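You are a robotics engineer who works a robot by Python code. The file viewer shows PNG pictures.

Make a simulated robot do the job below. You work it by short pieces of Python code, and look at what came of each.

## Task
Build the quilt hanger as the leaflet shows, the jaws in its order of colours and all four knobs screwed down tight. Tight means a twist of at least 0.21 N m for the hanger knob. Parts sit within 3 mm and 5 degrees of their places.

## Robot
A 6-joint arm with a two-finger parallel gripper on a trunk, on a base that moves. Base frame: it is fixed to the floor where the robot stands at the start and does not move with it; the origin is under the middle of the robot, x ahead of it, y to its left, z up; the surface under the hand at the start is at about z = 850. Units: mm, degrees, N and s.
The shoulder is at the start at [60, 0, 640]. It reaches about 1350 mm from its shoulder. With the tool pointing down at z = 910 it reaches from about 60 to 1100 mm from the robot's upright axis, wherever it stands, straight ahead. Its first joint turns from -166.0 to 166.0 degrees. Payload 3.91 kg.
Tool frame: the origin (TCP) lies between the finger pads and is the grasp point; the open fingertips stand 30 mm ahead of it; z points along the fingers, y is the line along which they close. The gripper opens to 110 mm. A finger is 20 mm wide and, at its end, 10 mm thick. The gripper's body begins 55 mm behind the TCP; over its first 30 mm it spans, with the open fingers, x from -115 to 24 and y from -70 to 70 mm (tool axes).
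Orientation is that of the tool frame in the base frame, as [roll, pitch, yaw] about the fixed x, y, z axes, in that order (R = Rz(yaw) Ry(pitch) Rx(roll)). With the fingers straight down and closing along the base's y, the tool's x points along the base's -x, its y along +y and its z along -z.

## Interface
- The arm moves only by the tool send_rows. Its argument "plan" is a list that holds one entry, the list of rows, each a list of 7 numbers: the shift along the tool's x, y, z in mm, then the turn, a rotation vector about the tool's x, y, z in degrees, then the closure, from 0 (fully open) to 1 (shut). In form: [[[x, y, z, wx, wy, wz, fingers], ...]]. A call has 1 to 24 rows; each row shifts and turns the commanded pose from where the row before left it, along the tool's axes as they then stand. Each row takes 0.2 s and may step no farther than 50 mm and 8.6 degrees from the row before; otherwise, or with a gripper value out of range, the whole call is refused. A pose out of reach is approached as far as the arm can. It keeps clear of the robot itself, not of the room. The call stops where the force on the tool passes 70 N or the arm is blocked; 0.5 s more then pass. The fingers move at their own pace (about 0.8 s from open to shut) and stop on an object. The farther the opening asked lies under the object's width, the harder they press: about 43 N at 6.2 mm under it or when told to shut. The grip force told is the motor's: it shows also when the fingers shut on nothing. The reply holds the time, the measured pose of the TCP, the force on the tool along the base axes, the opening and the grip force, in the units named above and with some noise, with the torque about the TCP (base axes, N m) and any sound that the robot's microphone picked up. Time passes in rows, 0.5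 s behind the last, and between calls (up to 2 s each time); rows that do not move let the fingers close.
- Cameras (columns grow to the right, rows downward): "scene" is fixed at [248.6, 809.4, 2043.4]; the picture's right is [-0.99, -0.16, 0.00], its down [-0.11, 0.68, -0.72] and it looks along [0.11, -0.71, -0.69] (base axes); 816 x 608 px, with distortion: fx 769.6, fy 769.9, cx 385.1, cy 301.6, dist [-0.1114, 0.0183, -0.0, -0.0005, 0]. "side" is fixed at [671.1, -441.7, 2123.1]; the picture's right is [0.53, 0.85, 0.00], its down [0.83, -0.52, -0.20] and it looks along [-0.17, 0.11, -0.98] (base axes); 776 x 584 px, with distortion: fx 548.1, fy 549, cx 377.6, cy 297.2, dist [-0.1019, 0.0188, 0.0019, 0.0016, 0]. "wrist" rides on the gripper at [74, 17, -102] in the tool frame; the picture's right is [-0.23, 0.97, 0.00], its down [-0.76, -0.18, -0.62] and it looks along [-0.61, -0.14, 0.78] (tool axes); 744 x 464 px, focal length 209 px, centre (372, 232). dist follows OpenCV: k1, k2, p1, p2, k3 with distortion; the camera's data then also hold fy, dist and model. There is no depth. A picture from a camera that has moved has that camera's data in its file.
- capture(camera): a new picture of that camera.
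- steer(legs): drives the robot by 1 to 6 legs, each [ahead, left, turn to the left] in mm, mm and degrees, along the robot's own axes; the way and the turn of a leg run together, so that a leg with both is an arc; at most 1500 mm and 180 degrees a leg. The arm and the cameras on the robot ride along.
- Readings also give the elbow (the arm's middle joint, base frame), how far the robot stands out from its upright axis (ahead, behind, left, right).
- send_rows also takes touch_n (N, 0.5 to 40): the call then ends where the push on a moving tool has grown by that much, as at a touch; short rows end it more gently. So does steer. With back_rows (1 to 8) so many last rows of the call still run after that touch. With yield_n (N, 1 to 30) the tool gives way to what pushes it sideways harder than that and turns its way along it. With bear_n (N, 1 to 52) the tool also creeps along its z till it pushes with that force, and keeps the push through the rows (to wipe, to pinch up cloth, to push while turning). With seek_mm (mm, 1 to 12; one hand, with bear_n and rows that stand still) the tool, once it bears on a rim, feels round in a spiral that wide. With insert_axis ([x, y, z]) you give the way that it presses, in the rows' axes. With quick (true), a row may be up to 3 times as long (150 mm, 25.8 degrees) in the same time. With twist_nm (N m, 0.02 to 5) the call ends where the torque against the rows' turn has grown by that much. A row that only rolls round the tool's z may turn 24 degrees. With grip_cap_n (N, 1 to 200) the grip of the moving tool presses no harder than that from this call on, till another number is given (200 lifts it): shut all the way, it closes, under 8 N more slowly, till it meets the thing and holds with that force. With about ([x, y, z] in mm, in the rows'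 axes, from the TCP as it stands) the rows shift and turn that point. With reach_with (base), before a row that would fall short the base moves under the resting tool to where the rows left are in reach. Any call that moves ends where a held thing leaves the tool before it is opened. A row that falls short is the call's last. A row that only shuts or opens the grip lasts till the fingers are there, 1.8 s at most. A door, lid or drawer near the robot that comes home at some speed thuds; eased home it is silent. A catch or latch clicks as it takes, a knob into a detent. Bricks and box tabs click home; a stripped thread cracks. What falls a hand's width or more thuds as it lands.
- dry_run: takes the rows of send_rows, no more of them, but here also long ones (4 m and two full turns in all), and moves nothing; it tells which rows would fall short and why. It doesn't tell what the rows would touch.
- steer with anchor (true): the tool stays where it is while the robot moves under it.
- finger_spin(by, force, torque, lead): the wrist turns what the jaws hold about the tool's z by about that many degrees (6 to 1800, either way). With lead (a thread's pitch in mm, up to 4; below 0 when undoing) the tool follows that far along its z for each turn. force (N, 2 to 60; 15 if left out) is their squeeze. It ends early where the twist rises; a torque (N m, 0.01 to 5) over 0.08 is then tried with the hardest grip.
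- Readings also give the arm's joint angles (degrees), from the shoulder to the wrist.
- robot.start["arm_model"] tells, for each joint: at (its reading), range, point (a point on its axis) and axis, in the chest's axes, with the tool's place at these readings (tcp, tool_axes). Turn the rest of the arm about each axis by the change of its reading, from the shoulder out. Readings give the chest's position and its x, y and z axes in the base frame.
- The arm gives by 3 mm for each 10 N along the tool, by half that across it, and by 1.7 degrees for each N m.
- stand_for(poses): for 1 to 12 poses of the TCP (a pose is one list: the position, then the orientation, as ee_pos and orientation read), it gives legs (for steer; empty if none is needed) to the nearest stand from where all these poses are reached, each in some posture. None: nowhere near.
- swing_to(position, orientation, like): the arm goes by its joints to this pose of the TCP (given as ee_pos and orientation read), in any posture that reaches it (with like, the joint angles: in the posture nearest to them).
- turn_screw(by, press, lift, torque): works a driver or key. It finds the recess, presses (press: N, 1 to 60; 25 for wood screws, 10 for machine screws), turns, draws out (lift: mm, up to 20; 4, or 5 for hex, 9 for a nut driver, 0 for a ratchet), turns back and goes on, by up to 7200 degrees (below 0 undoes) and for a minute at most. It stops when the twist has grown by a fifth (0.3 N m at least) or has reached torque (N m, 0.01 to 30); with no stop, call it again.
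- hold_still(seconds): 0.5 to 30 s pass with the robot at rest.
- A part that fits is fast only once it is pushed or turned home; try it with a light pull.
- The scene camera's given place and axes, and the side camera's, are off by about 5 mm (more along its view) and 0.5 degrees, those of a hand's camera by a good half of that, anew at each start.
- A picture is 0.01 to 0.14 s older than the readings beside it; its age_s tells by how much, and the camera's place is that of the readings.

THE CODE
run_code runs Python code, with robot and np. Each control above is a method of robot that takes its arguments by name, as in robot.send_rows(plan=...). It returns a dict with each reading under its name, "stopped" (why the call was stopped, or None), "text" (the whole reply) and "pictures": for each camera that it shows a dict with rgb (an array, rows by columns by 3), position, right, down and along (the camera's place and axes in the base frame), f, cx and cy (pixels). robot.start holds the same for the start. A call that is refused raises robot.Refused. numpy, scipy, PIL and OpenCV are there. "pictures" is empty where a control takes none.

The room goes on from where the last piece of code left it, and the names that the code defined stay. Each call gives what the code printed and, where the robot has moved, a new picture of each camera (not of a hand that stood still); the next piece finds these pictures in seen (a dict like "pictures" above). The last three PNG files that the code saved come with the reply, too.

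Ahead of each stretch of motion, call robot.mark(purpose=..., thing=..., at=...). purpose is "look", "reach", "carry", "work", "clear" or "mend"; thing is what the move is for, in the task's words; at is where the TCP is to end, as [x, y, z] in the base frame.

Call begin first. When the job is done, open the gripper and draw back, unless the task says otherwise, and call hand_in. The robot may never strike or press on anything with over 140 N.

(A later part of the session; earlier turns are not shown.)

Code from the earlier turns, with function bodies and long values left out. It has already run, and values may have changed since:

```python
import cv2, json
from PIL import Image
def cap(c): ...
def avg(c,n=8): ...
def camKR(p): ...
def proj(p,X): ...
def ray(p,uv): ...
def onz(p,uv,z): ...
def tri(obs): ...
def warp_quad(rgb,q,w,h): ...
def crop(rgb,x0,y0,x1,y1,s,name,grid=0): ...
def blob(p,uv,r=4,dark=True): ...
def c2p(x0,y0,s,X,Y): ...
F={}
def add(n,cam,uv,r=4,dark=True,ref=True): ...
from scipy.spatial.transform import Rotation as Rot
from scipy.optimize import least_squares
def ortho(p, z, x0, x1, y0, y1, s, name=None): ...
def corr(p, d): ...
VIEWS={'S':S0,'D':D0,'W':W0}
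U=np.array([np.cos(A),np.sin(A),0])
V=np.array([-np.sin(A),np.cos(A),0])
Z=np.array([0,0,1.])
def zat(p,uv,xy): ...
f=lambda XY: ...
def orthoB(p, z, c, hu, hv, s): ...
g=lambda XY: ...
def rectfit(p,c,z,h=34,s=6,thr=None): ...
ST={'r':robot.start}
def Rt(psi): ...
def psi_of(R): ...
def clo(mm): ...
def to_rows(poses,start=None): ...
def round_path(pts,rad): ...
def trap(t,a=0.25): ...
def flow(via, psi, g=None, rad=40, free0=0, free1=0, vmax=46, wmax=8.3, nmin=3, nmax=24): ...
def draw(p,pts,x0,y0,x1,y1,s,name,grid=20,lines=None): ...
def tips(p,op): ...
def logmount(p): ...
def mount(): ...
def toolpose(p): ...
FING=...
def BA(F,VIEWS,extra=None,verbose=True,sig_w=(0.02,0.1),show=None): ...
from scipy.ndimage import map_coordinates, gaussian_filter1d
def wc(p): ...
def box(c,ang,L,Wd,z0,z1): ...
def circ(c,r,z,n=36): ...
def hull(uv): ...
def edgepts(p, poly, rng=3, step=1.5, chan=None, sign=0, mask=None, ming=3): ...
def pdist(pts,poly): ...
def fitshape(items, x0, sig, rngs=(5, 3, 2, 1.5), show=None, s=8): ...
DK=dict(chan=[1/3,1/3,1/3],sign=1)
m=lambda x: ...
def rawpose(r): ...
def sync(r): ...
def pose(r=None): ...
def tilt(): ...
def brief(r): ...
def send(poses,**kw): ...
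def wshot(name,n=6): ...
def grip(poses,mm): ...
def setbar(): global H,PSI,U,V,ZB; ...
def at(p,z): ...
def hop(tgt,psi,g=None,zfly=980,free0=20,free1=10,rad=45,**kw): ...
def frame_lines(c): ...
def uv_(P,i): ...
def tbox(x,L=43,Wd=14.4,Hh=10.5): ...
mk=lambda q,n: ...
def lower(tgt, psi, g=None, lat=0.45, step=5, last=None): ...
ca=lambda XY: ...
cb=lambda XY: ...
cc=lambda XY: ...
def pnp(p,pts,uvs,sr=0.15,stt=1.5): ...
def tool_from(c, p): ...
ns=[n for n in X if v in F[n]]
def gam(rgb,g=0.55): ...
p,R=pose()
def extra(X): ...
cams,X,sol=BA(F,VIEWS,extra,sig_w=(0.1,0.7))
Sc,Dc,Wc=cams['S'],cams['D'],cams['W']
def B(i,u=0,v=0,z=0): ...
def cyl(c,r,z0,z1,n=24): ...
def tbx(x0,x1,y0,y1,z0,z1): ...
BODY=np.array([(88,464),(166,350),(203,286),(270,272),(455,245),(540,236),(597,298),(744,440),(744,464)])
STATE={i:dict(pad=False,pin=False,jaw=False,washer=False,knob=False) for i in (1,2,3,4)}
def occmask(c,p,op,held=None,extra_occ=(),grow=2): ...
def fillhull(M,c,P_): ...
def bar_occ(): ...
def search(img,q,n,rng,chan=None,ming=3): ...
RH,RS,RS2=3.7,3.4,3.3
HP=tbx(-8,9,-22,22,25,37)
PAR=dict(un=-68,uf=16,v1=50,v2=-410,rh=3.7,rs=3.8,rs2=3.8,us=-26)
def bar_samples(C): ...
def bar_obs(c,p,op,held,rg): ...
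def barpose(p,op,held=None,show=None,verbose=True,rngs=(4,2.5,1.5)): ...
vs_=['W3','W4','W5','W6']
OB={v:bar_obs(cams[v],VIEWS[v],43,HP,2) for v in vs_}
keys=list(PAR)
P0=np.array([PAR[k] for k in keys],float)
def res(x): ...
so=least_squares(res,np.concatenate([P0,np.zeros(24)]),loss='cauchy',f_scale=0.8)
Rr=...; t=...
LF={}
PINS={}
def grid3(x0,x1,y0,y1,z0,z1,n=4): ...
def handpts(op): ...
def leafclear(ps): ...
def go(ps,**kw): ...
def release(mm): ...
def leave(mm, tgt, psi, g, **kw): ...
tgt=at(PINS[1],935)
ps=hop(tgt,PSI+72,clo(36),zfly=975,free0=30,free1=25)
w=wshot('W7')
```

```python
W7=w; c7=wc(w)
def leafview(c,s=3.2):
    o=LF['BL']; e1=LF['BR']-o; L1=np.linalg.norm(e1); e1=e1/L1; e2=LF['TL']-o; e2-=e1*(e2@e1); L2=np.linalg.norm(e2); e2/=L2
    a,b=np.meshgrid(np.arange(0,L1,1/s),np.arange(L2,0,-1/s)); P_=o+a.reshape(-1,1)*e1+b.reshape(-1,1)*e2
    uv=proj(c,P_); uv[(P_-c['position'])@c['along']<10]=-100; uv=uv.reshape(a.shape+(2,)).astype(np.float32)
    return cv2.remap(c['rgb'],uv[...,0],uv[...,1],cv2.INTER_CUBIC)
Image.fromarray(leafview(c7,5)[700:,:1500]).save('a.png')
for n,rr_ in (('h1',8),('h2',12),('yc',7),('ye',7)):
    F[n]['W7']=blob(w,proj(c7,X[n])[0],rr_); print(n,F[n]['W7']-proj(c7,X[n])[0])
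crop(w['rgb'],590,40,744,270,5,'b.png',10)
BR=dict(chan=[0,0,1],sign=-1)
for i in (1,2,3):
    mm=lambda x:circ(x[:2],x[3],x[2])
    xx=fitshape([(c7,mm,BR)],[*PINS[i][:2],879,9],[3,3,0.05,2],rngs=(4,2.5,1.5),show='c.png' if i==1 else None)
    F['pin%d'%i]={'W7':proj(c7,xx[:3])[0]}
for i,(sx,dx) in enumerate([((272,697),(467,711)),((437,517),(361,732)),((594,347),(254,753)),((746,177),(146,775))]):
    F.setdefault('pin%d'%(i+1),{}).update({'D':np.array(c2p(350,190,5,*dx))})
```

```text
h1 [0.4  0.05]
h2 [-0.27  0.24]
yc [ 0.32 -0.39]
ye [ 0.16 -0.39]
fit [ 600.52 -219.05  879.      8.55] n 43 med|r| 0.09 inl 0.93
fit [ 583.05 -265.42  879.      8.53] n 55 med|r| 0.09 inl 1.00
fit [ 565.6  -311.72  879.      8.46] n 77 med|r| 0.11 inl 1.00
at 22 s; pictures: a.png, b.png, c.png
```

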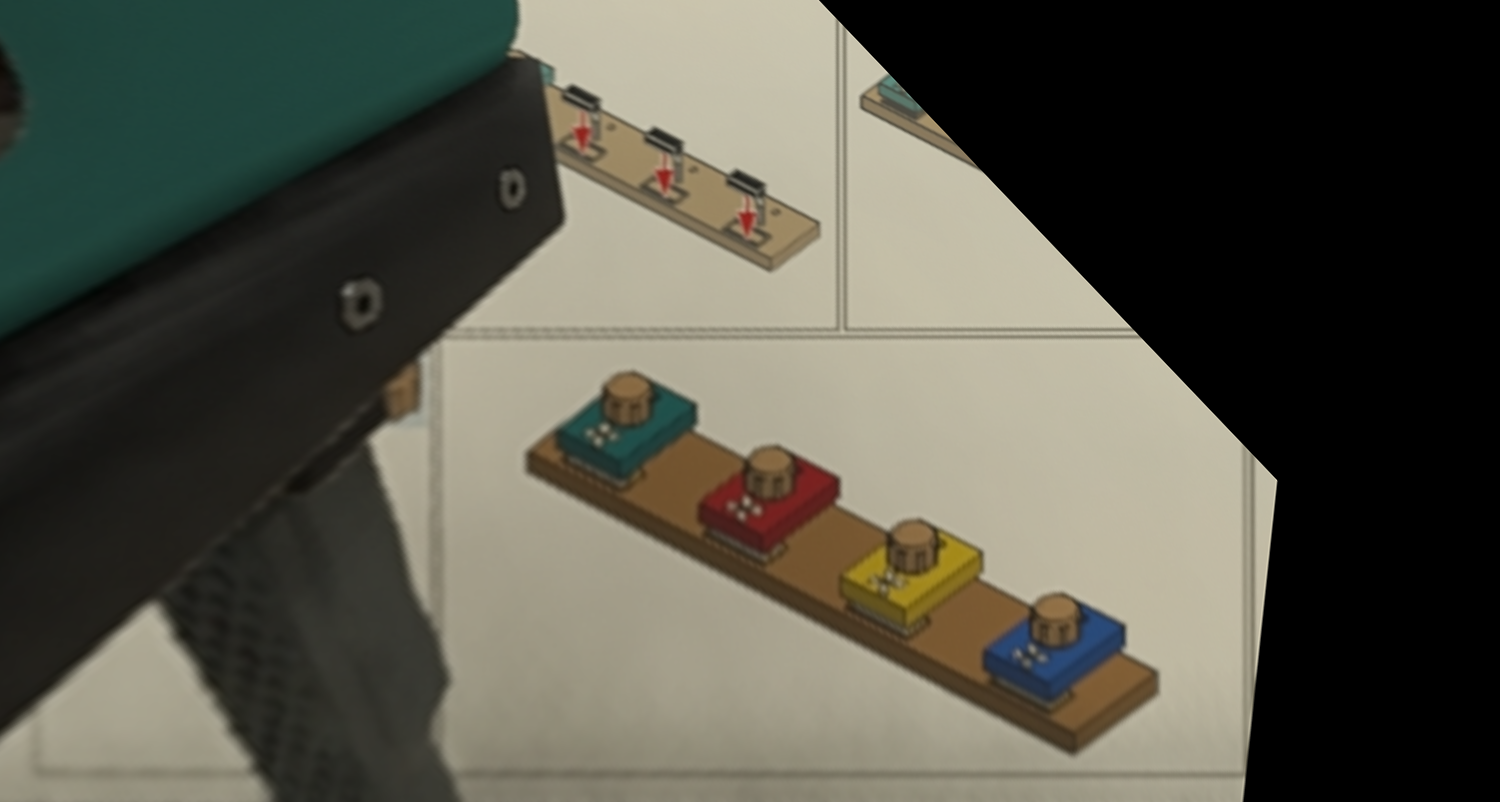

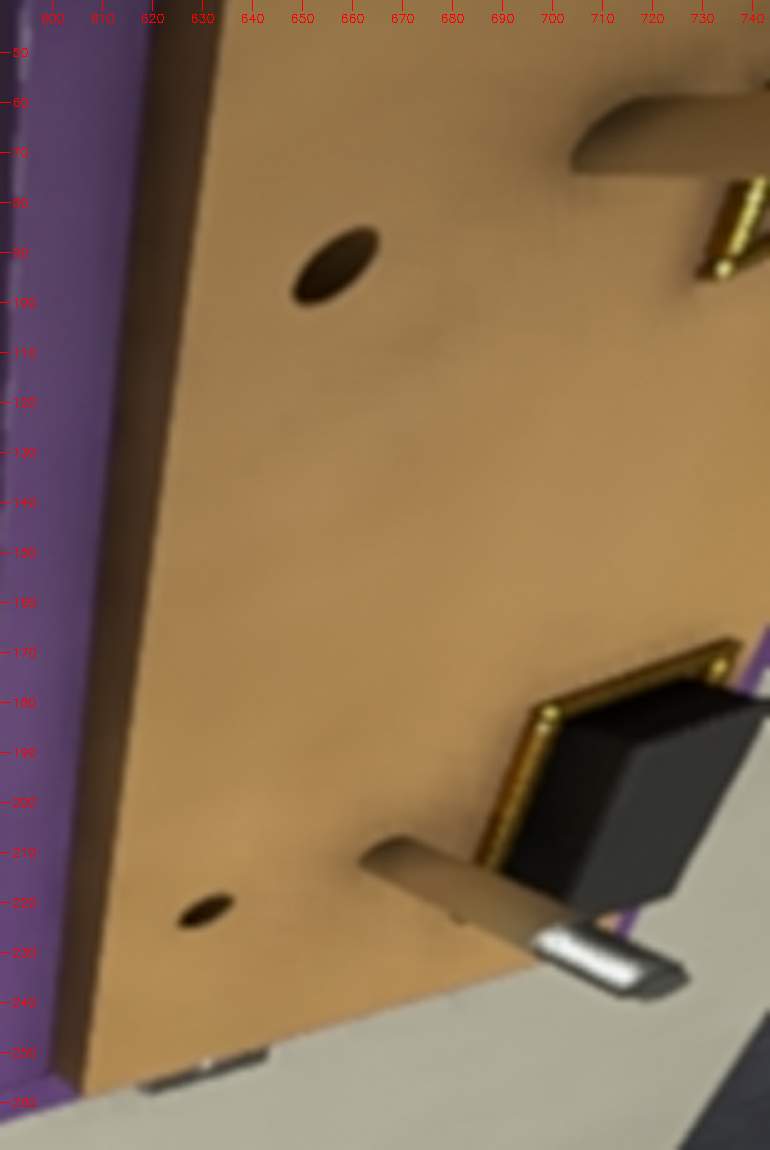

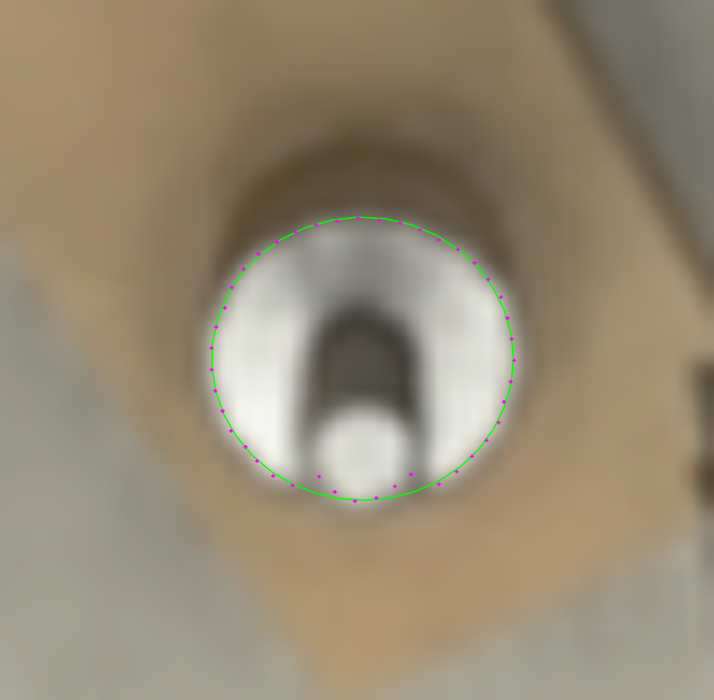

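```python
F['rack']={'W7':np.array(c2p(300,110,7,497,668)),'S':np.array(c2p(270,295,12,110,803)),'D':np.array(c2p(350,190,5,524,740))}
F['s1']['W7']=np.array(c2p(590,40,5,663,981))
F['tip1']={'W7':np.array(c2p(300,110,7,506,539)),'S':np.array(c2p(270,295,12,266,654))}
for i,sx in ((1,(272,699)),(2,(437,519)),(3,None),(4,(746,179))):
    if sx: F['pin%d'%i]['S']=np.array(c2p(270,295,12,*sx))
FING+=[('W7',36.0,10,-1,np.array(c2p(300,110,7,289,576))),('W7',36.0,-10,-1,np.array(c2p(300,110,7,347,733))),('W7',36.0,10,1,np.array(c2p(300,110,7,670,492)))]
cams,X,sol=BA(F,VIEWS,extra,sig_w=(0.07,0.5),show=['h1','h4','s1','yc','tc','te','w1','rack','tip1','pin1','pin2','pin3','pin4'])
setbar(); Sc,Dc,Wc=cams['S'],cams['D'],cams['W']
t7,R7=tool_from(cams['W7'],W7); print(t7,toolpose(W7)[0])
mm=lambda x:circ(x[:2],x[3],x[2])
zc=np.mean([X['pin%d'%i][2] for i in (1,2,3,4)])
xx=fitshape([(cams['W7'],mm,BR)],[*X['pin1'][:2],zc,8.5],[3,3,0.05,2],rngs=(2.5,1.5))
print('collar bottom z',zat(cams['W7'],c2p(300,110,7,506,383),X['pin1']+9*(cams['W7']['position']-X['pin1'])*[1,1,0]/np.linalg.norm((cams['W7']['position']-X['pin1'])[:2])))
```

```text
S [-0.05 -0.25  0.51 -1.91 -1.25  0.1 ] D [-0.04 -0.    0.17  1.61  0.82  0.74] 
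W [ 0.14  0.16 -0.05  1.61  0.23  1.9 ] sd [0.1  0.05 0.05 0.19 0.69 1.02] fing [-0.34  1.21 -0.03  0.17] cost 39.6 203
h1 [482.05   1.97 875.13] [0.4 0.3 1.2] {'S': 0.1, 'D': 0.1, 'W': 0.1, 'W3': 0.2, 'W4': 0.3, 'W5': 0.1, 'W6': 0.2, 'W7': 0.2}
h4 [ 355.41 -335.08  875.11] [0.5 0.3 1.2] {'S': 0.2, 'D': 0.0, 'W': 0.2, 'W3': 0.2, 'W4': 0.0, 'W5': 0.2, 'W6': 0.2}
yc [566.99 -86.38 867.17] [0.5 0.4 1.2] {'D': 0.0, 'W': 0.2, 'S': 0.1, 'W7': 0.1}
tc [669.78  -4.61 867.18] [0.6 0.5 1.2] {'D': 0.1, 'W': 0.1, 'S': 0.1}
te [645.83   5.48 867.16] [0.6 0.5 1.2] {'D': 0.1, 'W': 0.2, 'S': 0.1}
w1 [ 507.4  -469.68  866.32] [0.7 0.5 1.3] {'W': 0.1, 'D': 0.1, 'S': 0.1}
s1 [457.37  10.91 913.59] [0.5 0.3 1.2] {'W3': 0.4, 'S': 0.4, 'D': 0.1, 'W4': 0.1, 'W5': 0.1, 'W6': 0.4, 'W7': 0.5}
pin1 [ 600.92 -219.25  878.92] [0.5 0.4 1.3] {'W7': 0.1, 'D': 0.1, 'S': 0.0}
pin2 [ 583.31 -265.78  878.83] [0.5 0.4 1.4] {'W7': 0.0, 'D': 0.1, 'S': 0.1}
pin3 [ 565.78 -312.36  878.82] [0.5 0.5 1.7] {'W7': 0.0, 'D': 0.0}
pin4 [ 548.25 -359.43  877.76] [0.6 0.5 1.4] {'D': 0.0, 'S': 0.0}
rack [ 625.72 -201.5   867.16] [0.5 0.4 1.3] {'W7': 0.2, 'S': 0.1, 'D': 0.2}
tip1 [ 601.04 -219.11  890.43] [0.5 0.4 1.3] {'W7': 0.0, 'S': 0.0}
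PSI -20.59376572216842 ZB 875.1259289794112
[ 602.52 -218.76  936.56] [ 602.31 -218.54  936.32]
fit [ 600.96 -219.18  878.58    8.59] n 43 med|r| 0.09 inl 0.93
collar bottom z 868.2344105267468
at 22 s; pictures: none, as the robot has not moved
```

```python
off=toolpose(W7)[0]-t7
tgt=np.array([600.95,-219.2,899.5])+off
ps=lower(tgt,ST['psi'],clo(30),step=8)
robot.mark(purpose='reach',thing='pin',at=tgt.tolist())
r=go(grip(ps+[ps[-1]],13))
w=wshot('W8')
crop(gam(w['rgb'],0.8),325,160,425,250,11,'a.png',10)
```

```text
rows 7 leaflet clearance 24
t 24.4 ee [600.5, -219.6, 898.7] cam->tcp [ 600.96 -220.04  899.89] psi 51.57 tilt [-0.04 -0.12] 
   F [1.2, 0.2, 0.5] T [0.03, 0.01, 0.0] open 16.5 grip 24.5 j7 -73.8 stopped None
   > mean force: [-0.02, 0.27, 0.63]
   aim err [ 0.22 -1.06  0.63]
at 24 s; pictures: scene, wrist, side, a.png
```

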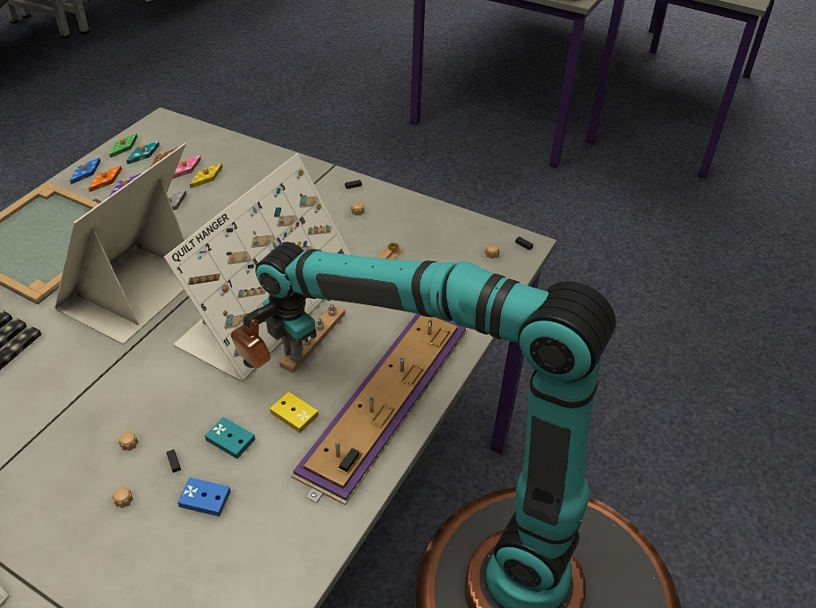

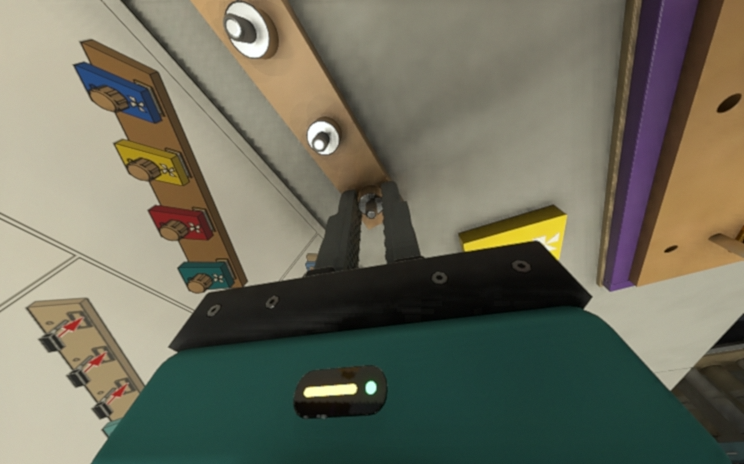

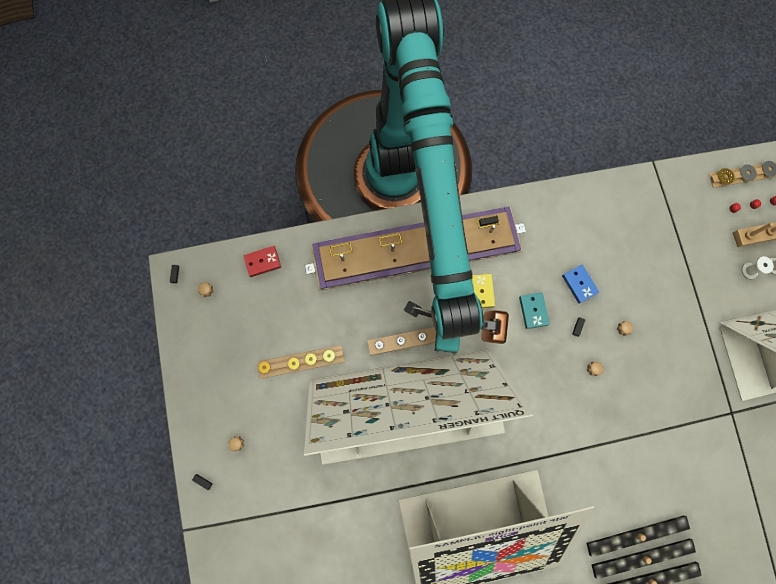

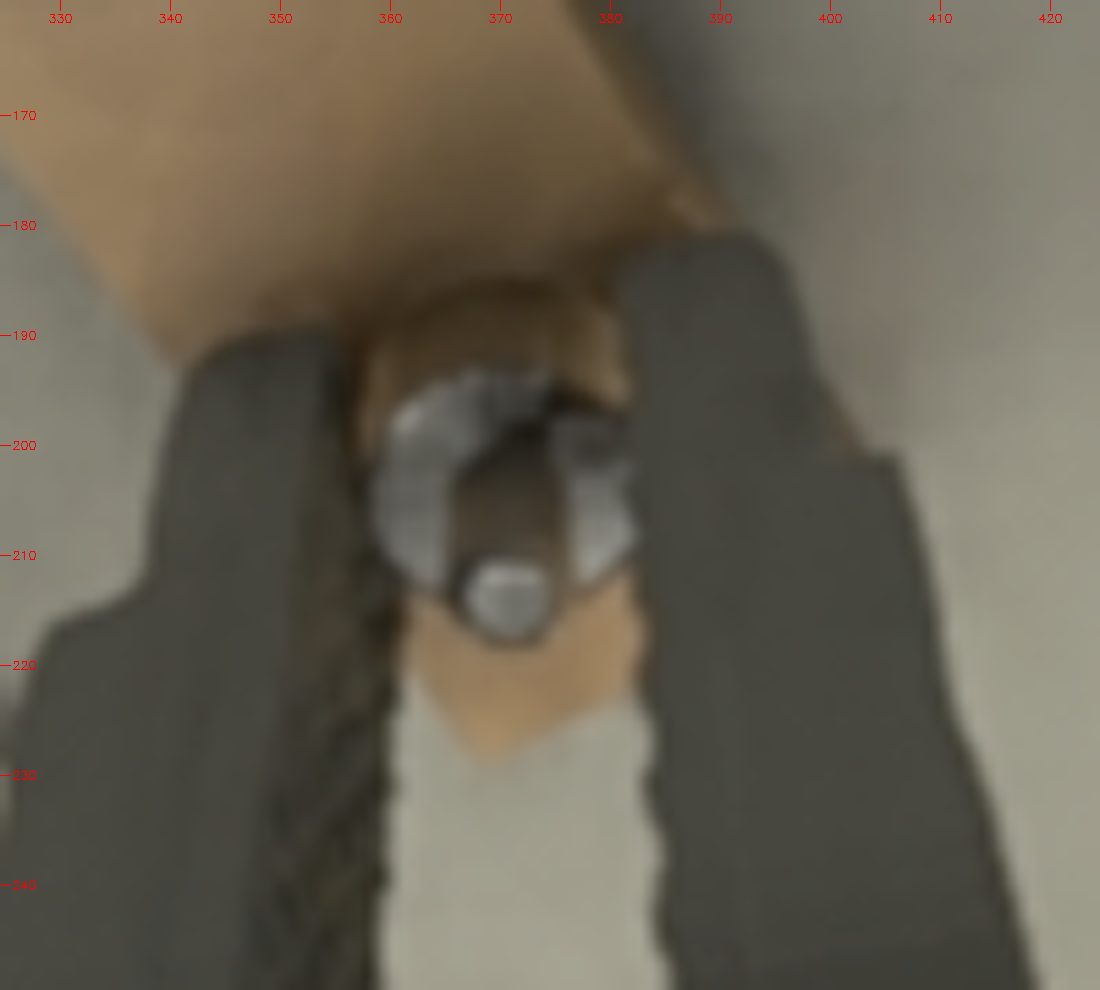

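```python
W8=w; c8=wc(w)
for n,rr_ in (('h1',9),('h2',15)): F[n]['W8']=blob(w,proj(c8,X[n])[0],rr_)
for i in (2,3):
    xx=fitshape([(c8,mm,BR)],[*X['pin%d'%i],8.5],[3,3,0.01,2],rngs=(4,2.5,1.5)); F['pin%d'%i]['W8']=proj(c8,xx[:3])[0]
F['rack']['W8']=np.array(c2p(325,160,11,484,772))
ns=[n for n in X if 'W8' in F[n]]
c8,so=pnp(W8,[X[n] for n in ns],np.array([F[n]['W8'] for n in ns]),0.07,0.7); t8,R8=tool_from(c8,W8); print(t8,so.fun*0.25)
def totool(t,Rr,P_): return Rr.T@(np.array(P_)-t)
def toolcam(p):
    # the hand camera in tool coordinates
    c=dict(wc(p)); t,Rr=toolpose(p)
    for k in ('right','down','along'): c[k]=Rr.T@c[k]
    c['position']=Rr.T@(c['position']-t); return c
print('pin in tool',totool(t8,R8,X['pin1']),totool(t8,R8,X['tip1']))
tc=toolcam(W8); zt=totool(t8,R8,X['tip1'])[2]; zc=totool(t8,R8,X['pin1'])[2]
print('tip',onz(tc,c2p(325,160,11,508,597),zt),'collar',onz(tc,c2p(325,160,11,509,490),zc))
heldpin=np.array([*onz(tc,c2p(325,160,11,508,597),zt)[:2],zc+11.2])   # collar's underside
psi=PSI+38
tgt=B(1,0,0,24)-Rt(psi)@heldpin; print(tgt)
p=pose()[0]
ps=flow([at(p,925),at(p,985),at(tgt,985),tgt],psi,rad=40,free0=30,free1=25)
robot.mark(purpose='carry',thing='pin',at=(tgt-[0,0,24]).tolist())
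r=go(ps)
w=wshot('W9'); HPIN=np.vstack([cyl(heldpin,9.5,heldpin[2],heldpin[2]-12),cyl(heldpin,4,heldpin[2]+14,heldpin[2]-24)])
c,t,Rr=barpose(w,16.5,HPIN,show='b.png',verbose=2); print(uv_(t+Rr@heldpin,1))
crop(gam(w['rgb'],0.8),325,150,425,250,11,'a.png',10)
```

```text
Traceback (most recent call last):
  File "code35", line 3, in <module>
    for n,rr_ in (('h1',9),('h2',15)): F[n]['W8']=blob(w,proj(c8,X[n])[0],rr_)
                                                  ~~~~^^^^^^^^^^^^^^^^^^^^^^^^
  File "code4", line 11, in blob
    bg=np.median(L[(rr>r-0.7)&(rr<r+1)])
                 ~^^^^^^^^^^^^^^^^^^^^^
IndexError: boolean index did not match indexed array along axis 1; size of axis is 29 but size of corresponding boolean axis is 33
at 24 s; pictures: none, as the robot has not moved
```

```python
for i in (2,3):
    xx=fitshape([(c8,mm,BR)],[*X['pin%d'%i],8.5],[3,3,0.01,2],rngs=(4,2.5,1.5)); F['pin%d'%i]['W8']=proj(c8,xx[:3])[0]
xx=fitshape([(c8,mm,DK)],[*X['h2'],3.8],[3,3,0.01,2],rngs=(3,2,1.5)); F['h2']['W8']=proj(c8,xx[:3])[0]
F['rack']['W8']=np.array(c2p(325,160,11,484,772))
ns=[n for n in X if 'W8' in F[n]]
c8,so=pnp(W8,[X[n] for n in ns],np.array([F[n]['W8'] for n in ns]),0.07,0.7); t8,R8=tool_from(c8,W8); print(t8,so.fun*0.25)
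def totool(t,Rr,P_): return Rr.T@(np.array(P_)-t)
def toolcam(p):
    # the hand camera in tool coordinates
    c=dict(wc(p)); t,Rr=toolpose(p)
    for k in ('right','down','along'): c[k]=Rr.T@c[k]
    c['position']=Rr.T@(c['position']-t); return c
print('pin in tool',totool(t8,R8,X['pin1']),totool(t8,R8,X['tip1']))
tc=toolcam(W8); zt=totool(t8,R8,X['tip1'])[2]; zc=totool(t8,R8,X['pin1'])[2]
print('tip',onz(tc,c2p(325,160,11,508,597),zt),'collar',onz(tc,c2p(325,160,11,509,490),zc))
heldpin=np.array([*onz(tc,c2p(325,160,11,508,597),zt)[:2],zc+11.2])   # collar's underside
assert np.abs(heldpin-[0,0,32]).max()<3
psi=PSI+38
tgt=B(1,0,0,24)-Rt(psi)@heldpin; print(tgt)
p=pose()[0]
ps=flow([at(p,985),at(tgt,985),tgt],psi,rad=40,free0=30,free1=25)
robot.mark(purpose='carry',thing='pin',at=(tgt-[0,0,24]).tolist())
r=go(ps)
w=wshot('W9'); HPIN=np.vstack([cyl(heldpin,9.5,heldpin[2],heldpin[2]-12),cyl(heldpin,4,heldpin[2]+14,heldpin[2]-24)])
c,t,Rr=barpose(w,16.5,HPIN,show='b.png',verbose=2); print(uv_(t+Rr@heldpin,1))
crop(gam(w['rgb'],0.8),325,150,425,250,11,'a.png',10)
```

```text
fit [ 583.94 -267.25  878.83    8.52] n 62 med|r| 0.13 inl 1.00
fit [ 566.4  -313.97  878.82    8.48] n 87 med|r| 0.13 inl 0.95
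fit [ 440.55 -112.43  875.13    4.21] n 40 med|r| 0.07 inl 1.00
[ 600.48 -218.61  899.81] [ 0.09  0.08  0.01  0.07  0.02 -0.08  0.08  0.06 -0.21 -0.15  0.09 -0.26 -0.39  0.45  0.11  0.13]
pin in tool [ 0.26 -0.75 20.89] [ 0.06 -0.76  9.39]
tip [0.53 0.09 9.39] collar [ 0.74  0.12 20.89]
[482.58   2.04 931.22]
rows 11 leaflet clearance 28
t 27.2 ee [482.3, 3.3, 929.5] cam->tcp [483.     2.48 930.71] psi 17.51 tilt [0.31 0.1 ] 
   F [0.3, -0.3, -1.3] T [0.02, -0.02, 0.01] open 16.5 grip 24.2 j7 -17.5 stopped None
   aim err [ 0.41  0.43 -0.51]
barpose tcp [482.01   3.1  931.56] vs reading [-0.99  0.62  0.86] psi 17.71 tilt [0.55 0.14] n 204 med 0.17
     near:0.2 far:-0.0 end1:-0.0 hole1:-0.8 shaft1:-0.6 stud1:-0.1 shaft1:-0.2 hole2:-0.5 stud2:-0.4 shaft2:-0.3 stud2:-0.3 shaft2:-0.3
[-1.1  1.  24.3]
at 27 s; pictures: scene, wrist, side, b.png, a.png
```

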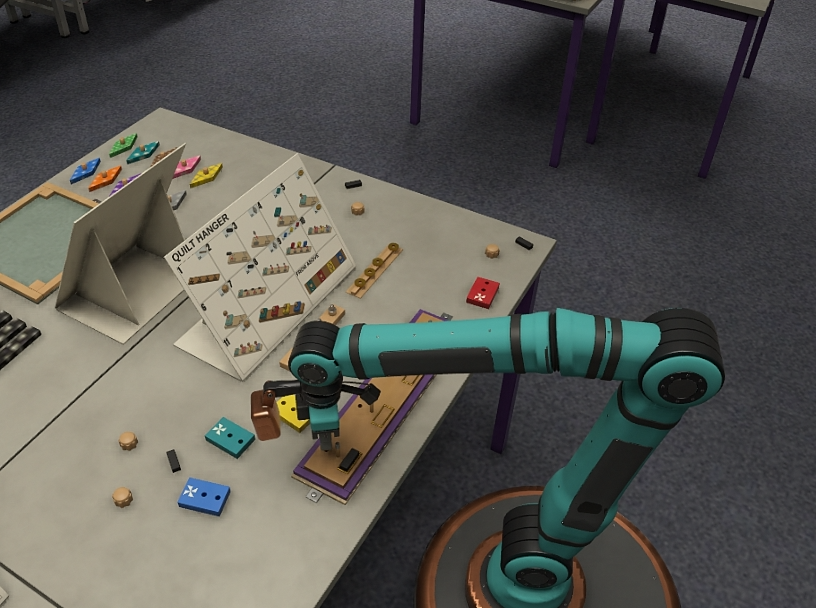

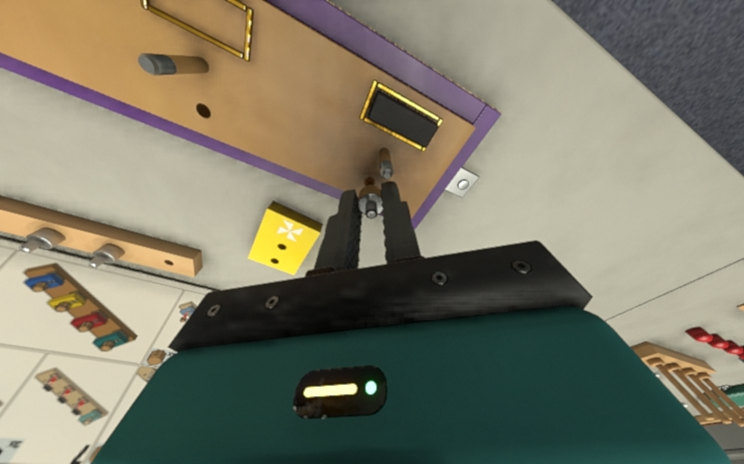

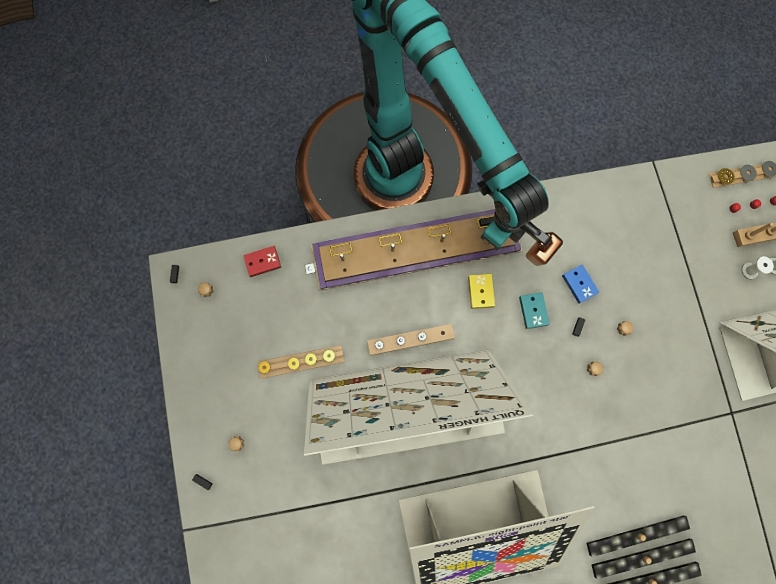

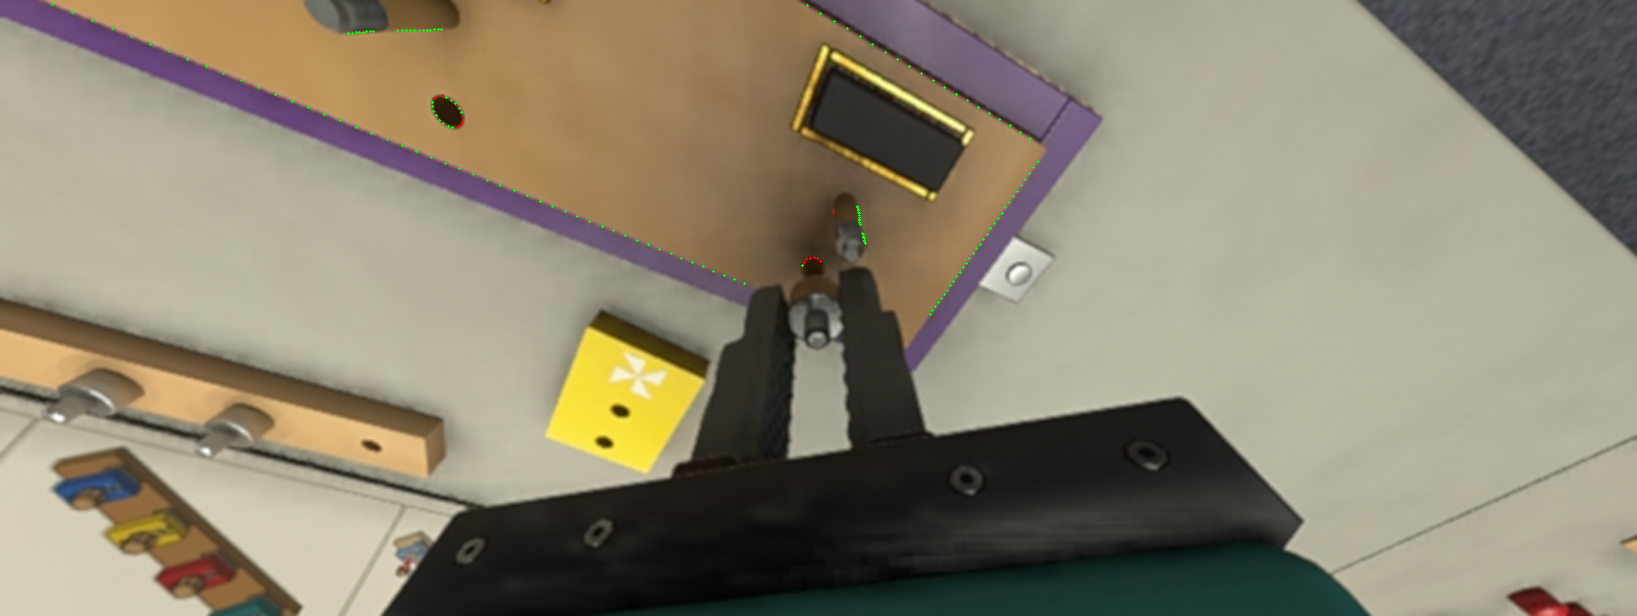

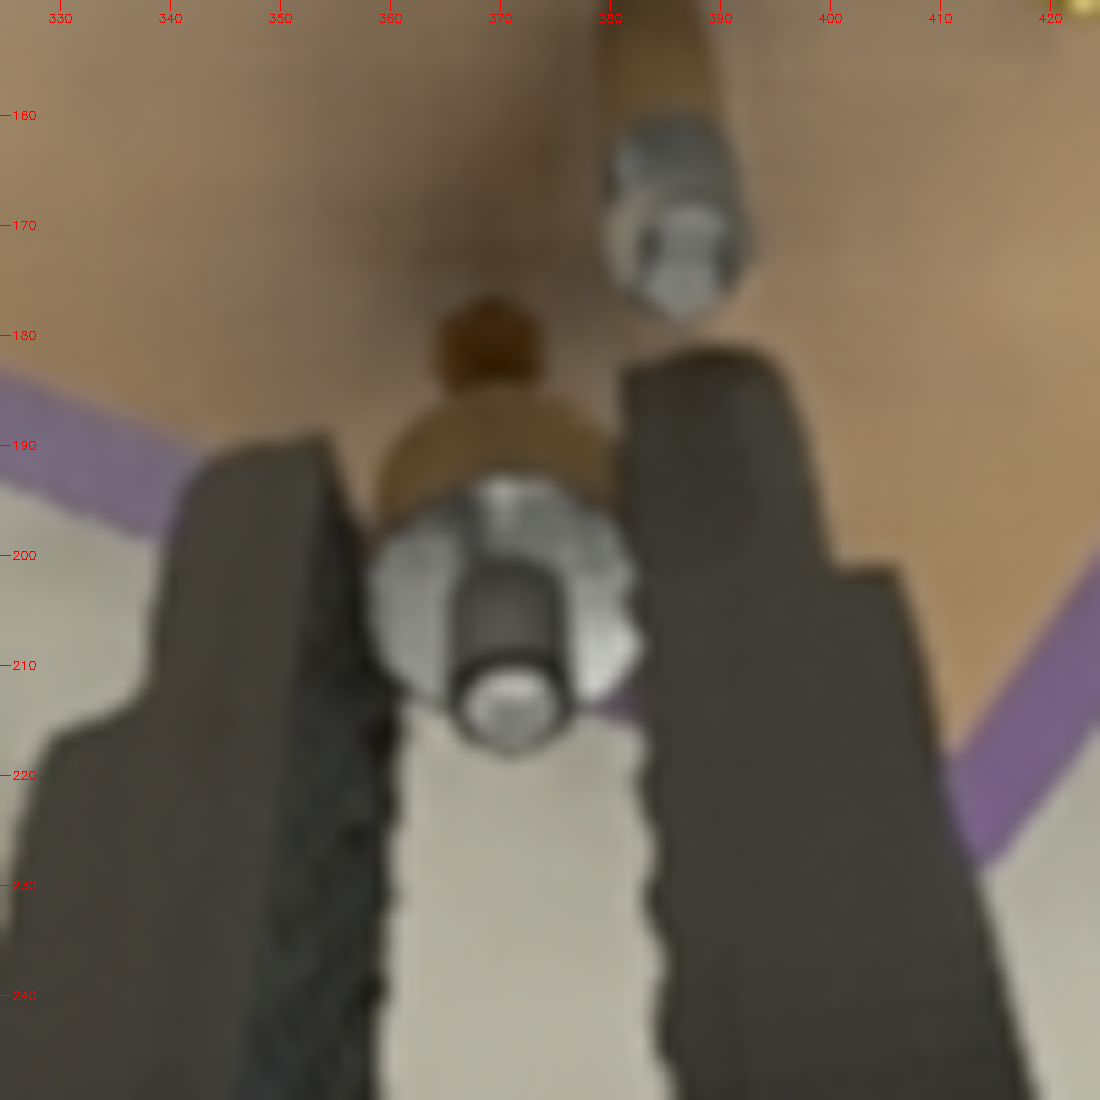

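```python
PAR.update(rh=4.1,rs=3.8,rs2=3.85)
c,t,Rr=barpose(w,16.5,HPIN,verbose=2); print(uv_(t+Rr@heldpin,1),uv_(onz(c,(369.2,181.2),ZB),1))
def aim(t,held,goal,psi):
    # TCP target in the readings' frame that brings the held point to goal, given the picture's TCP t
    return np.array(goal)-Rt(psi)@held+(pose()[0]-t)
tgt=aim(t,heldpin,B(1),ST['psi'])
ps=lower(tgt-[0,0,2.5],ST['psi'],lat=0.3,step=2.7)
robot.mark(purpose='carry',thing='pin',at=tgt.tolist())
r=go(ps,touch_n=6)
w=wshot('W10')
c,t,Rr=barpose(w,16.5,HPIN); print(uv_(t+Rr@heldpin,1))
crop(gam(w['rgb'],0.8),325,150,425,250,11,'a.png',10)
```

```text
barpose tcp [482.17   3.43 931.39] vs reading [-0.83  0.95  0.68] psi 17.62 tilt [0.33 0.17] n 207 med 0.12
     near:0.4 far:-0.1 end1:-0.0 hole1:-0.3 stud1:-0.3 shaft1:-0.2 stud1:-0.1 shaft1:-0.1 hole2:-0.1 stud2:0.1 shaft2:0.0 stud2:0.2 shaft2:0.1
[-1.   1.3 24.2] [-0.7 -0.2 -0. ]
rows 10 leaflet clearance 189
t 30.0 ee [484.1, 1.6, 905.7] cam->tcp [482.71   2.49 907.  ] psi 17.65 tilt [-0.22  0.14] 
   F [0.8, -0.4, 0.4] T [0.02, 0.0, 0.02] open 16.5 grip 24.0 j7 -17.3 stopped stopped in row 10: the force on the tool changed by as much as was asked; the commanded pose now lies on the row's line, as far along as the tool got
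   > stopped in row 10: the force on the tool changed by as much as was asked; the commanded pose now lies on the row's line, as far along as the tool got
   aim err [-0.71  1.4   2.96]
barpose tcp [482.65   2.74 907.85] vs reading [-0.06  0.25  0.85] psi 17.72 tilt [-0.22  0.14] n 179 med 0.12
[-0.2  0.5  0.6]
at 30 s; pictures: scene, wrist, side, a.png
```

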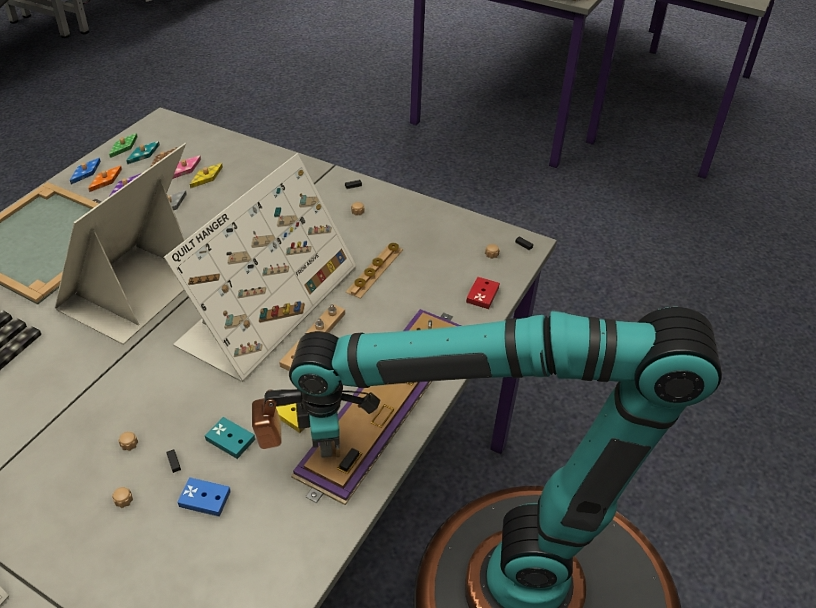

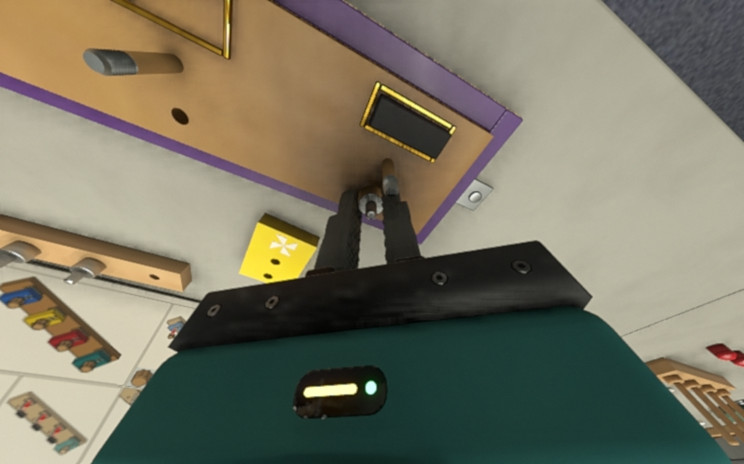

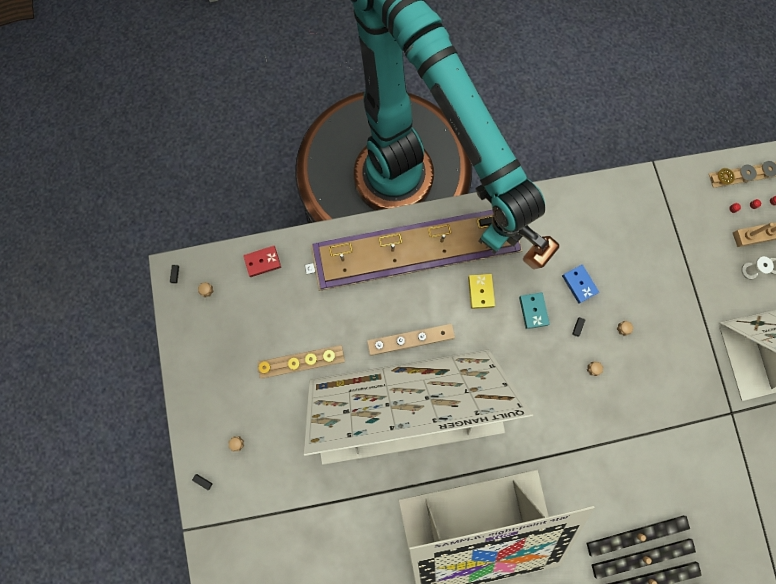

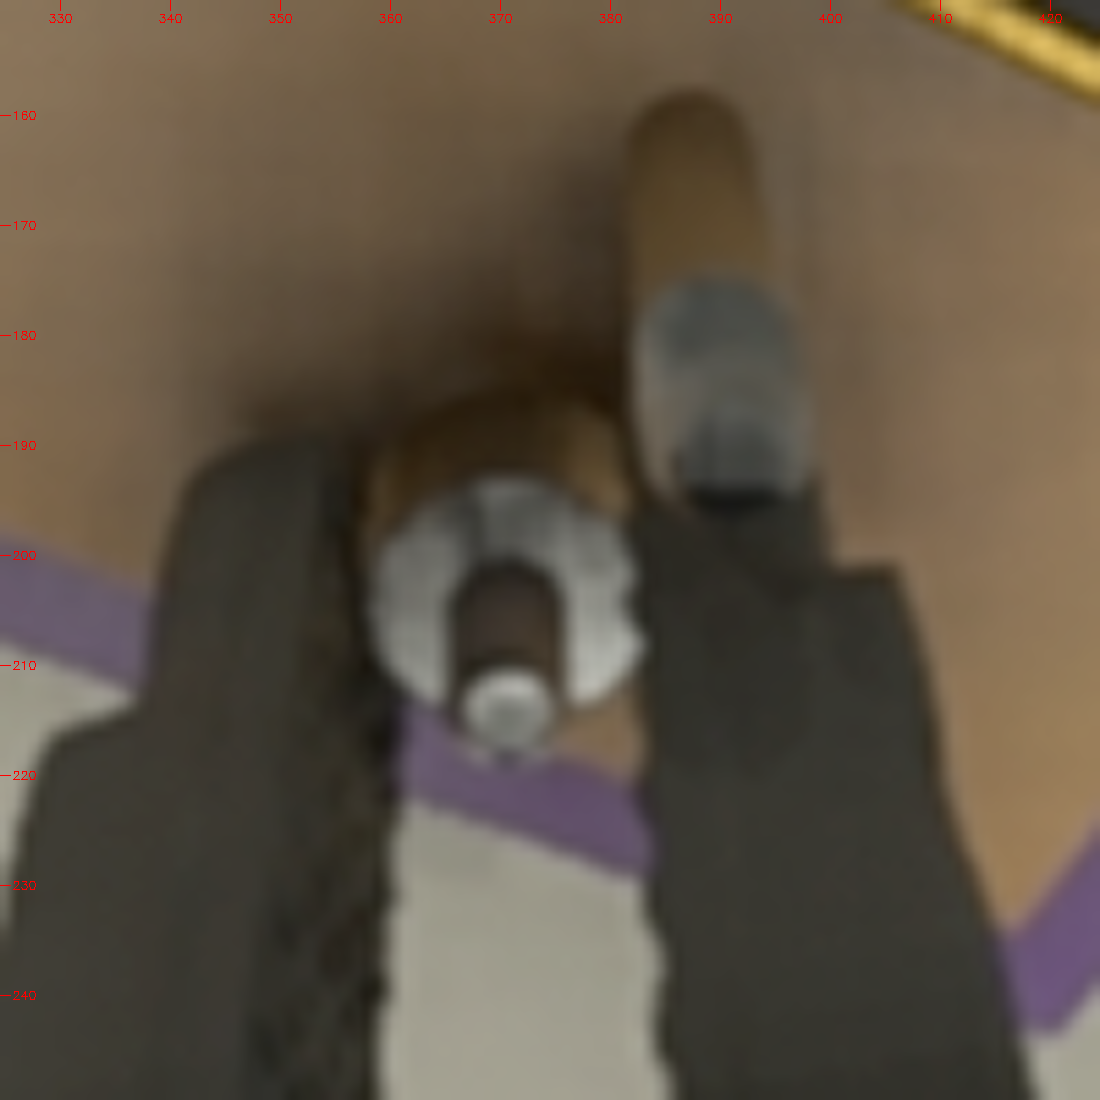

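```python
def jawaxis(k):
    d=X[k+'e']-X[k+'c']; return np.degrees(np.arctan2(d[1],d[0]))
print({k:jawaxis(k) for k in 'tryb'})
robot.mark(purpose='clear',thing='pin',at=at(pose()[0],960).tolist())
r=release(26); STATE[1]['pin']=True
tgt=at(X['tc'],925)
ps=hop(tgt,jawaxis('t')-90,clo(98),zfly=985,free0=42,free1=10)
robot.mark(purpose='reach',thing='teal jaw',at=at(X['tc'],884).tolist())
r=go(ps)
w=wshot('W11')
crop(w['rgb'],280,110,480,250,6,'a.png',10)
```

```text
{'t': np.float64(157.1507630330236), 'r': np.float64(-103.26761331079416), 'y': np.float64(-28.325300434389145), 'b': np.float64(175.9924795588774)}
t 30.6 ee [484.0, 1.5, 905.6] cam->tcp [482.61   2.33 907.04] psi 17.66 tilt [-0.21  0.18] 
   F [-0.9, -0.5, -0.1] T [0.03, 0.01, 0.01] open 25.4 grip 0.1 j7 -17.3 stopped None
   > mean force: [0.13, 0.06, 0.58]
   aim err [-0.09 -0.17  0.04]
rows 13 leaflet clearance 115
t 33.6 ee [669.7, -6.1, 923.9] cam->tcp [667.81  -5.16 925.11] psi 66.81 tilt [ 0.25 -0.43] 
   F [-0.6, -0.1, -0.9] T [0.0, -0.02, 0.0] open 97.8 grip 0.1 j7 -67.6 stopped None
   aim err [-1.97 -0.55  0.11]
at 34 s; pictures: scene, wrist, side, a.png
```

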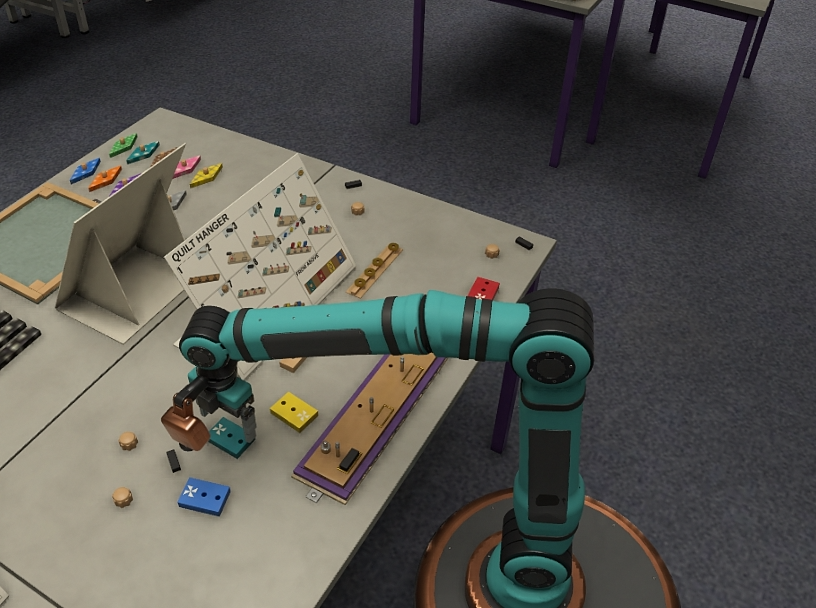

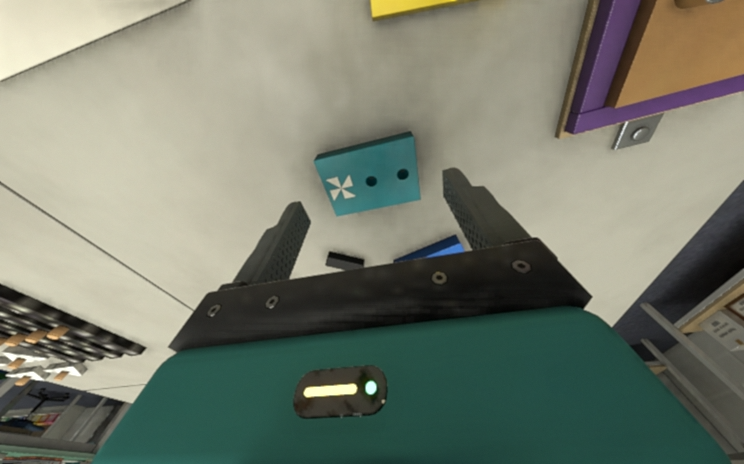

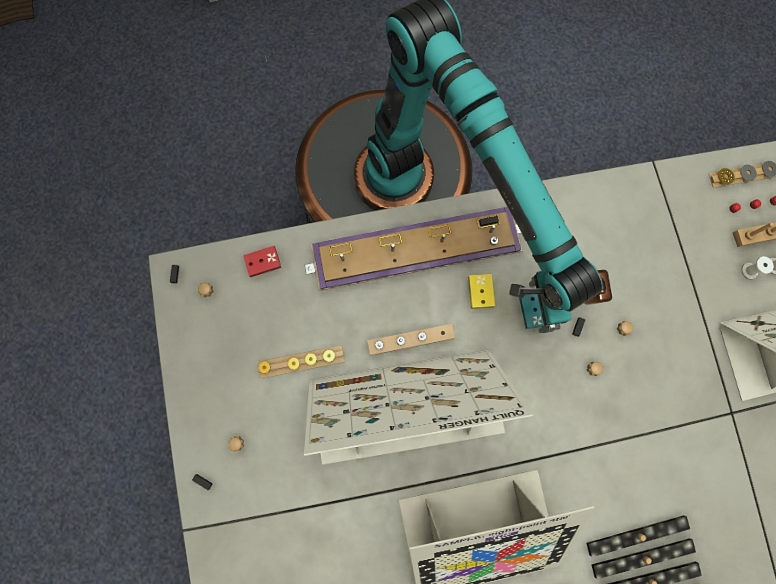

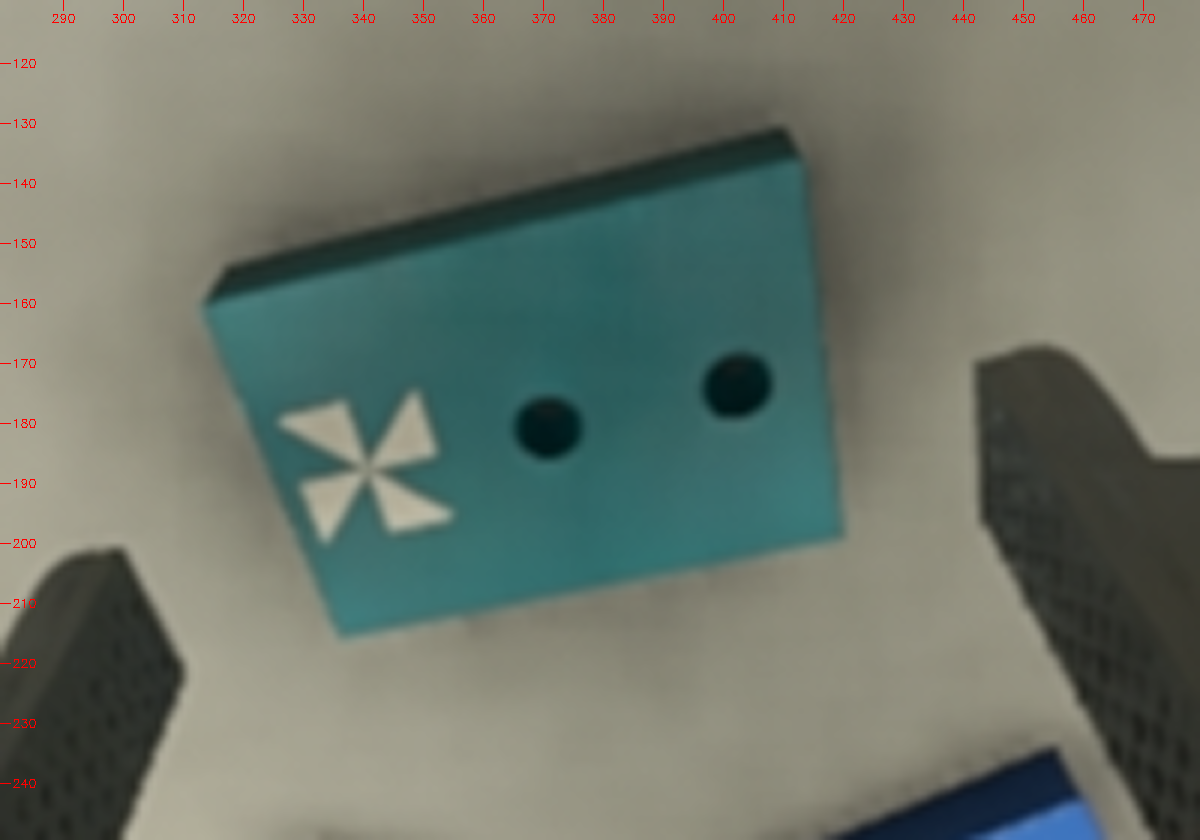

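```python
W11=w; c=wc(w)
def jawitems(c,chan_out,mask=None):
    def ax(x): a=np.radians(x[2]); return np.array([np.cos(a),np.sin(a)])
    return [(c,lambda x:box(x[:2],x[2],x[4],x[5],x[3]-x[6],x[3]),dict(chan=chan_out,sign=1 if chan_out is not None else 0,mask=mask)),
            (c,lambda x:circ(x[:2],x[7],x[3]),DK),(c,lambda x:circ(x[:2]+26*ax(x),x[7],x[3]),DK)]
xj=fitshape(jawitems(c,[1,0,0]),[*X['tc'][:2],jawaxis('t'),867.2,78,53,16,4.6],[3,3,3,0.05,3,3,3,1],show='a.png')
```

```text
fit [668.54  -5.58 157.05 867.21  77.42  52.83  15.71   4.45] n 247 med|r| 0.09 inl 0.95
at 34 s; pictures: a.png
```

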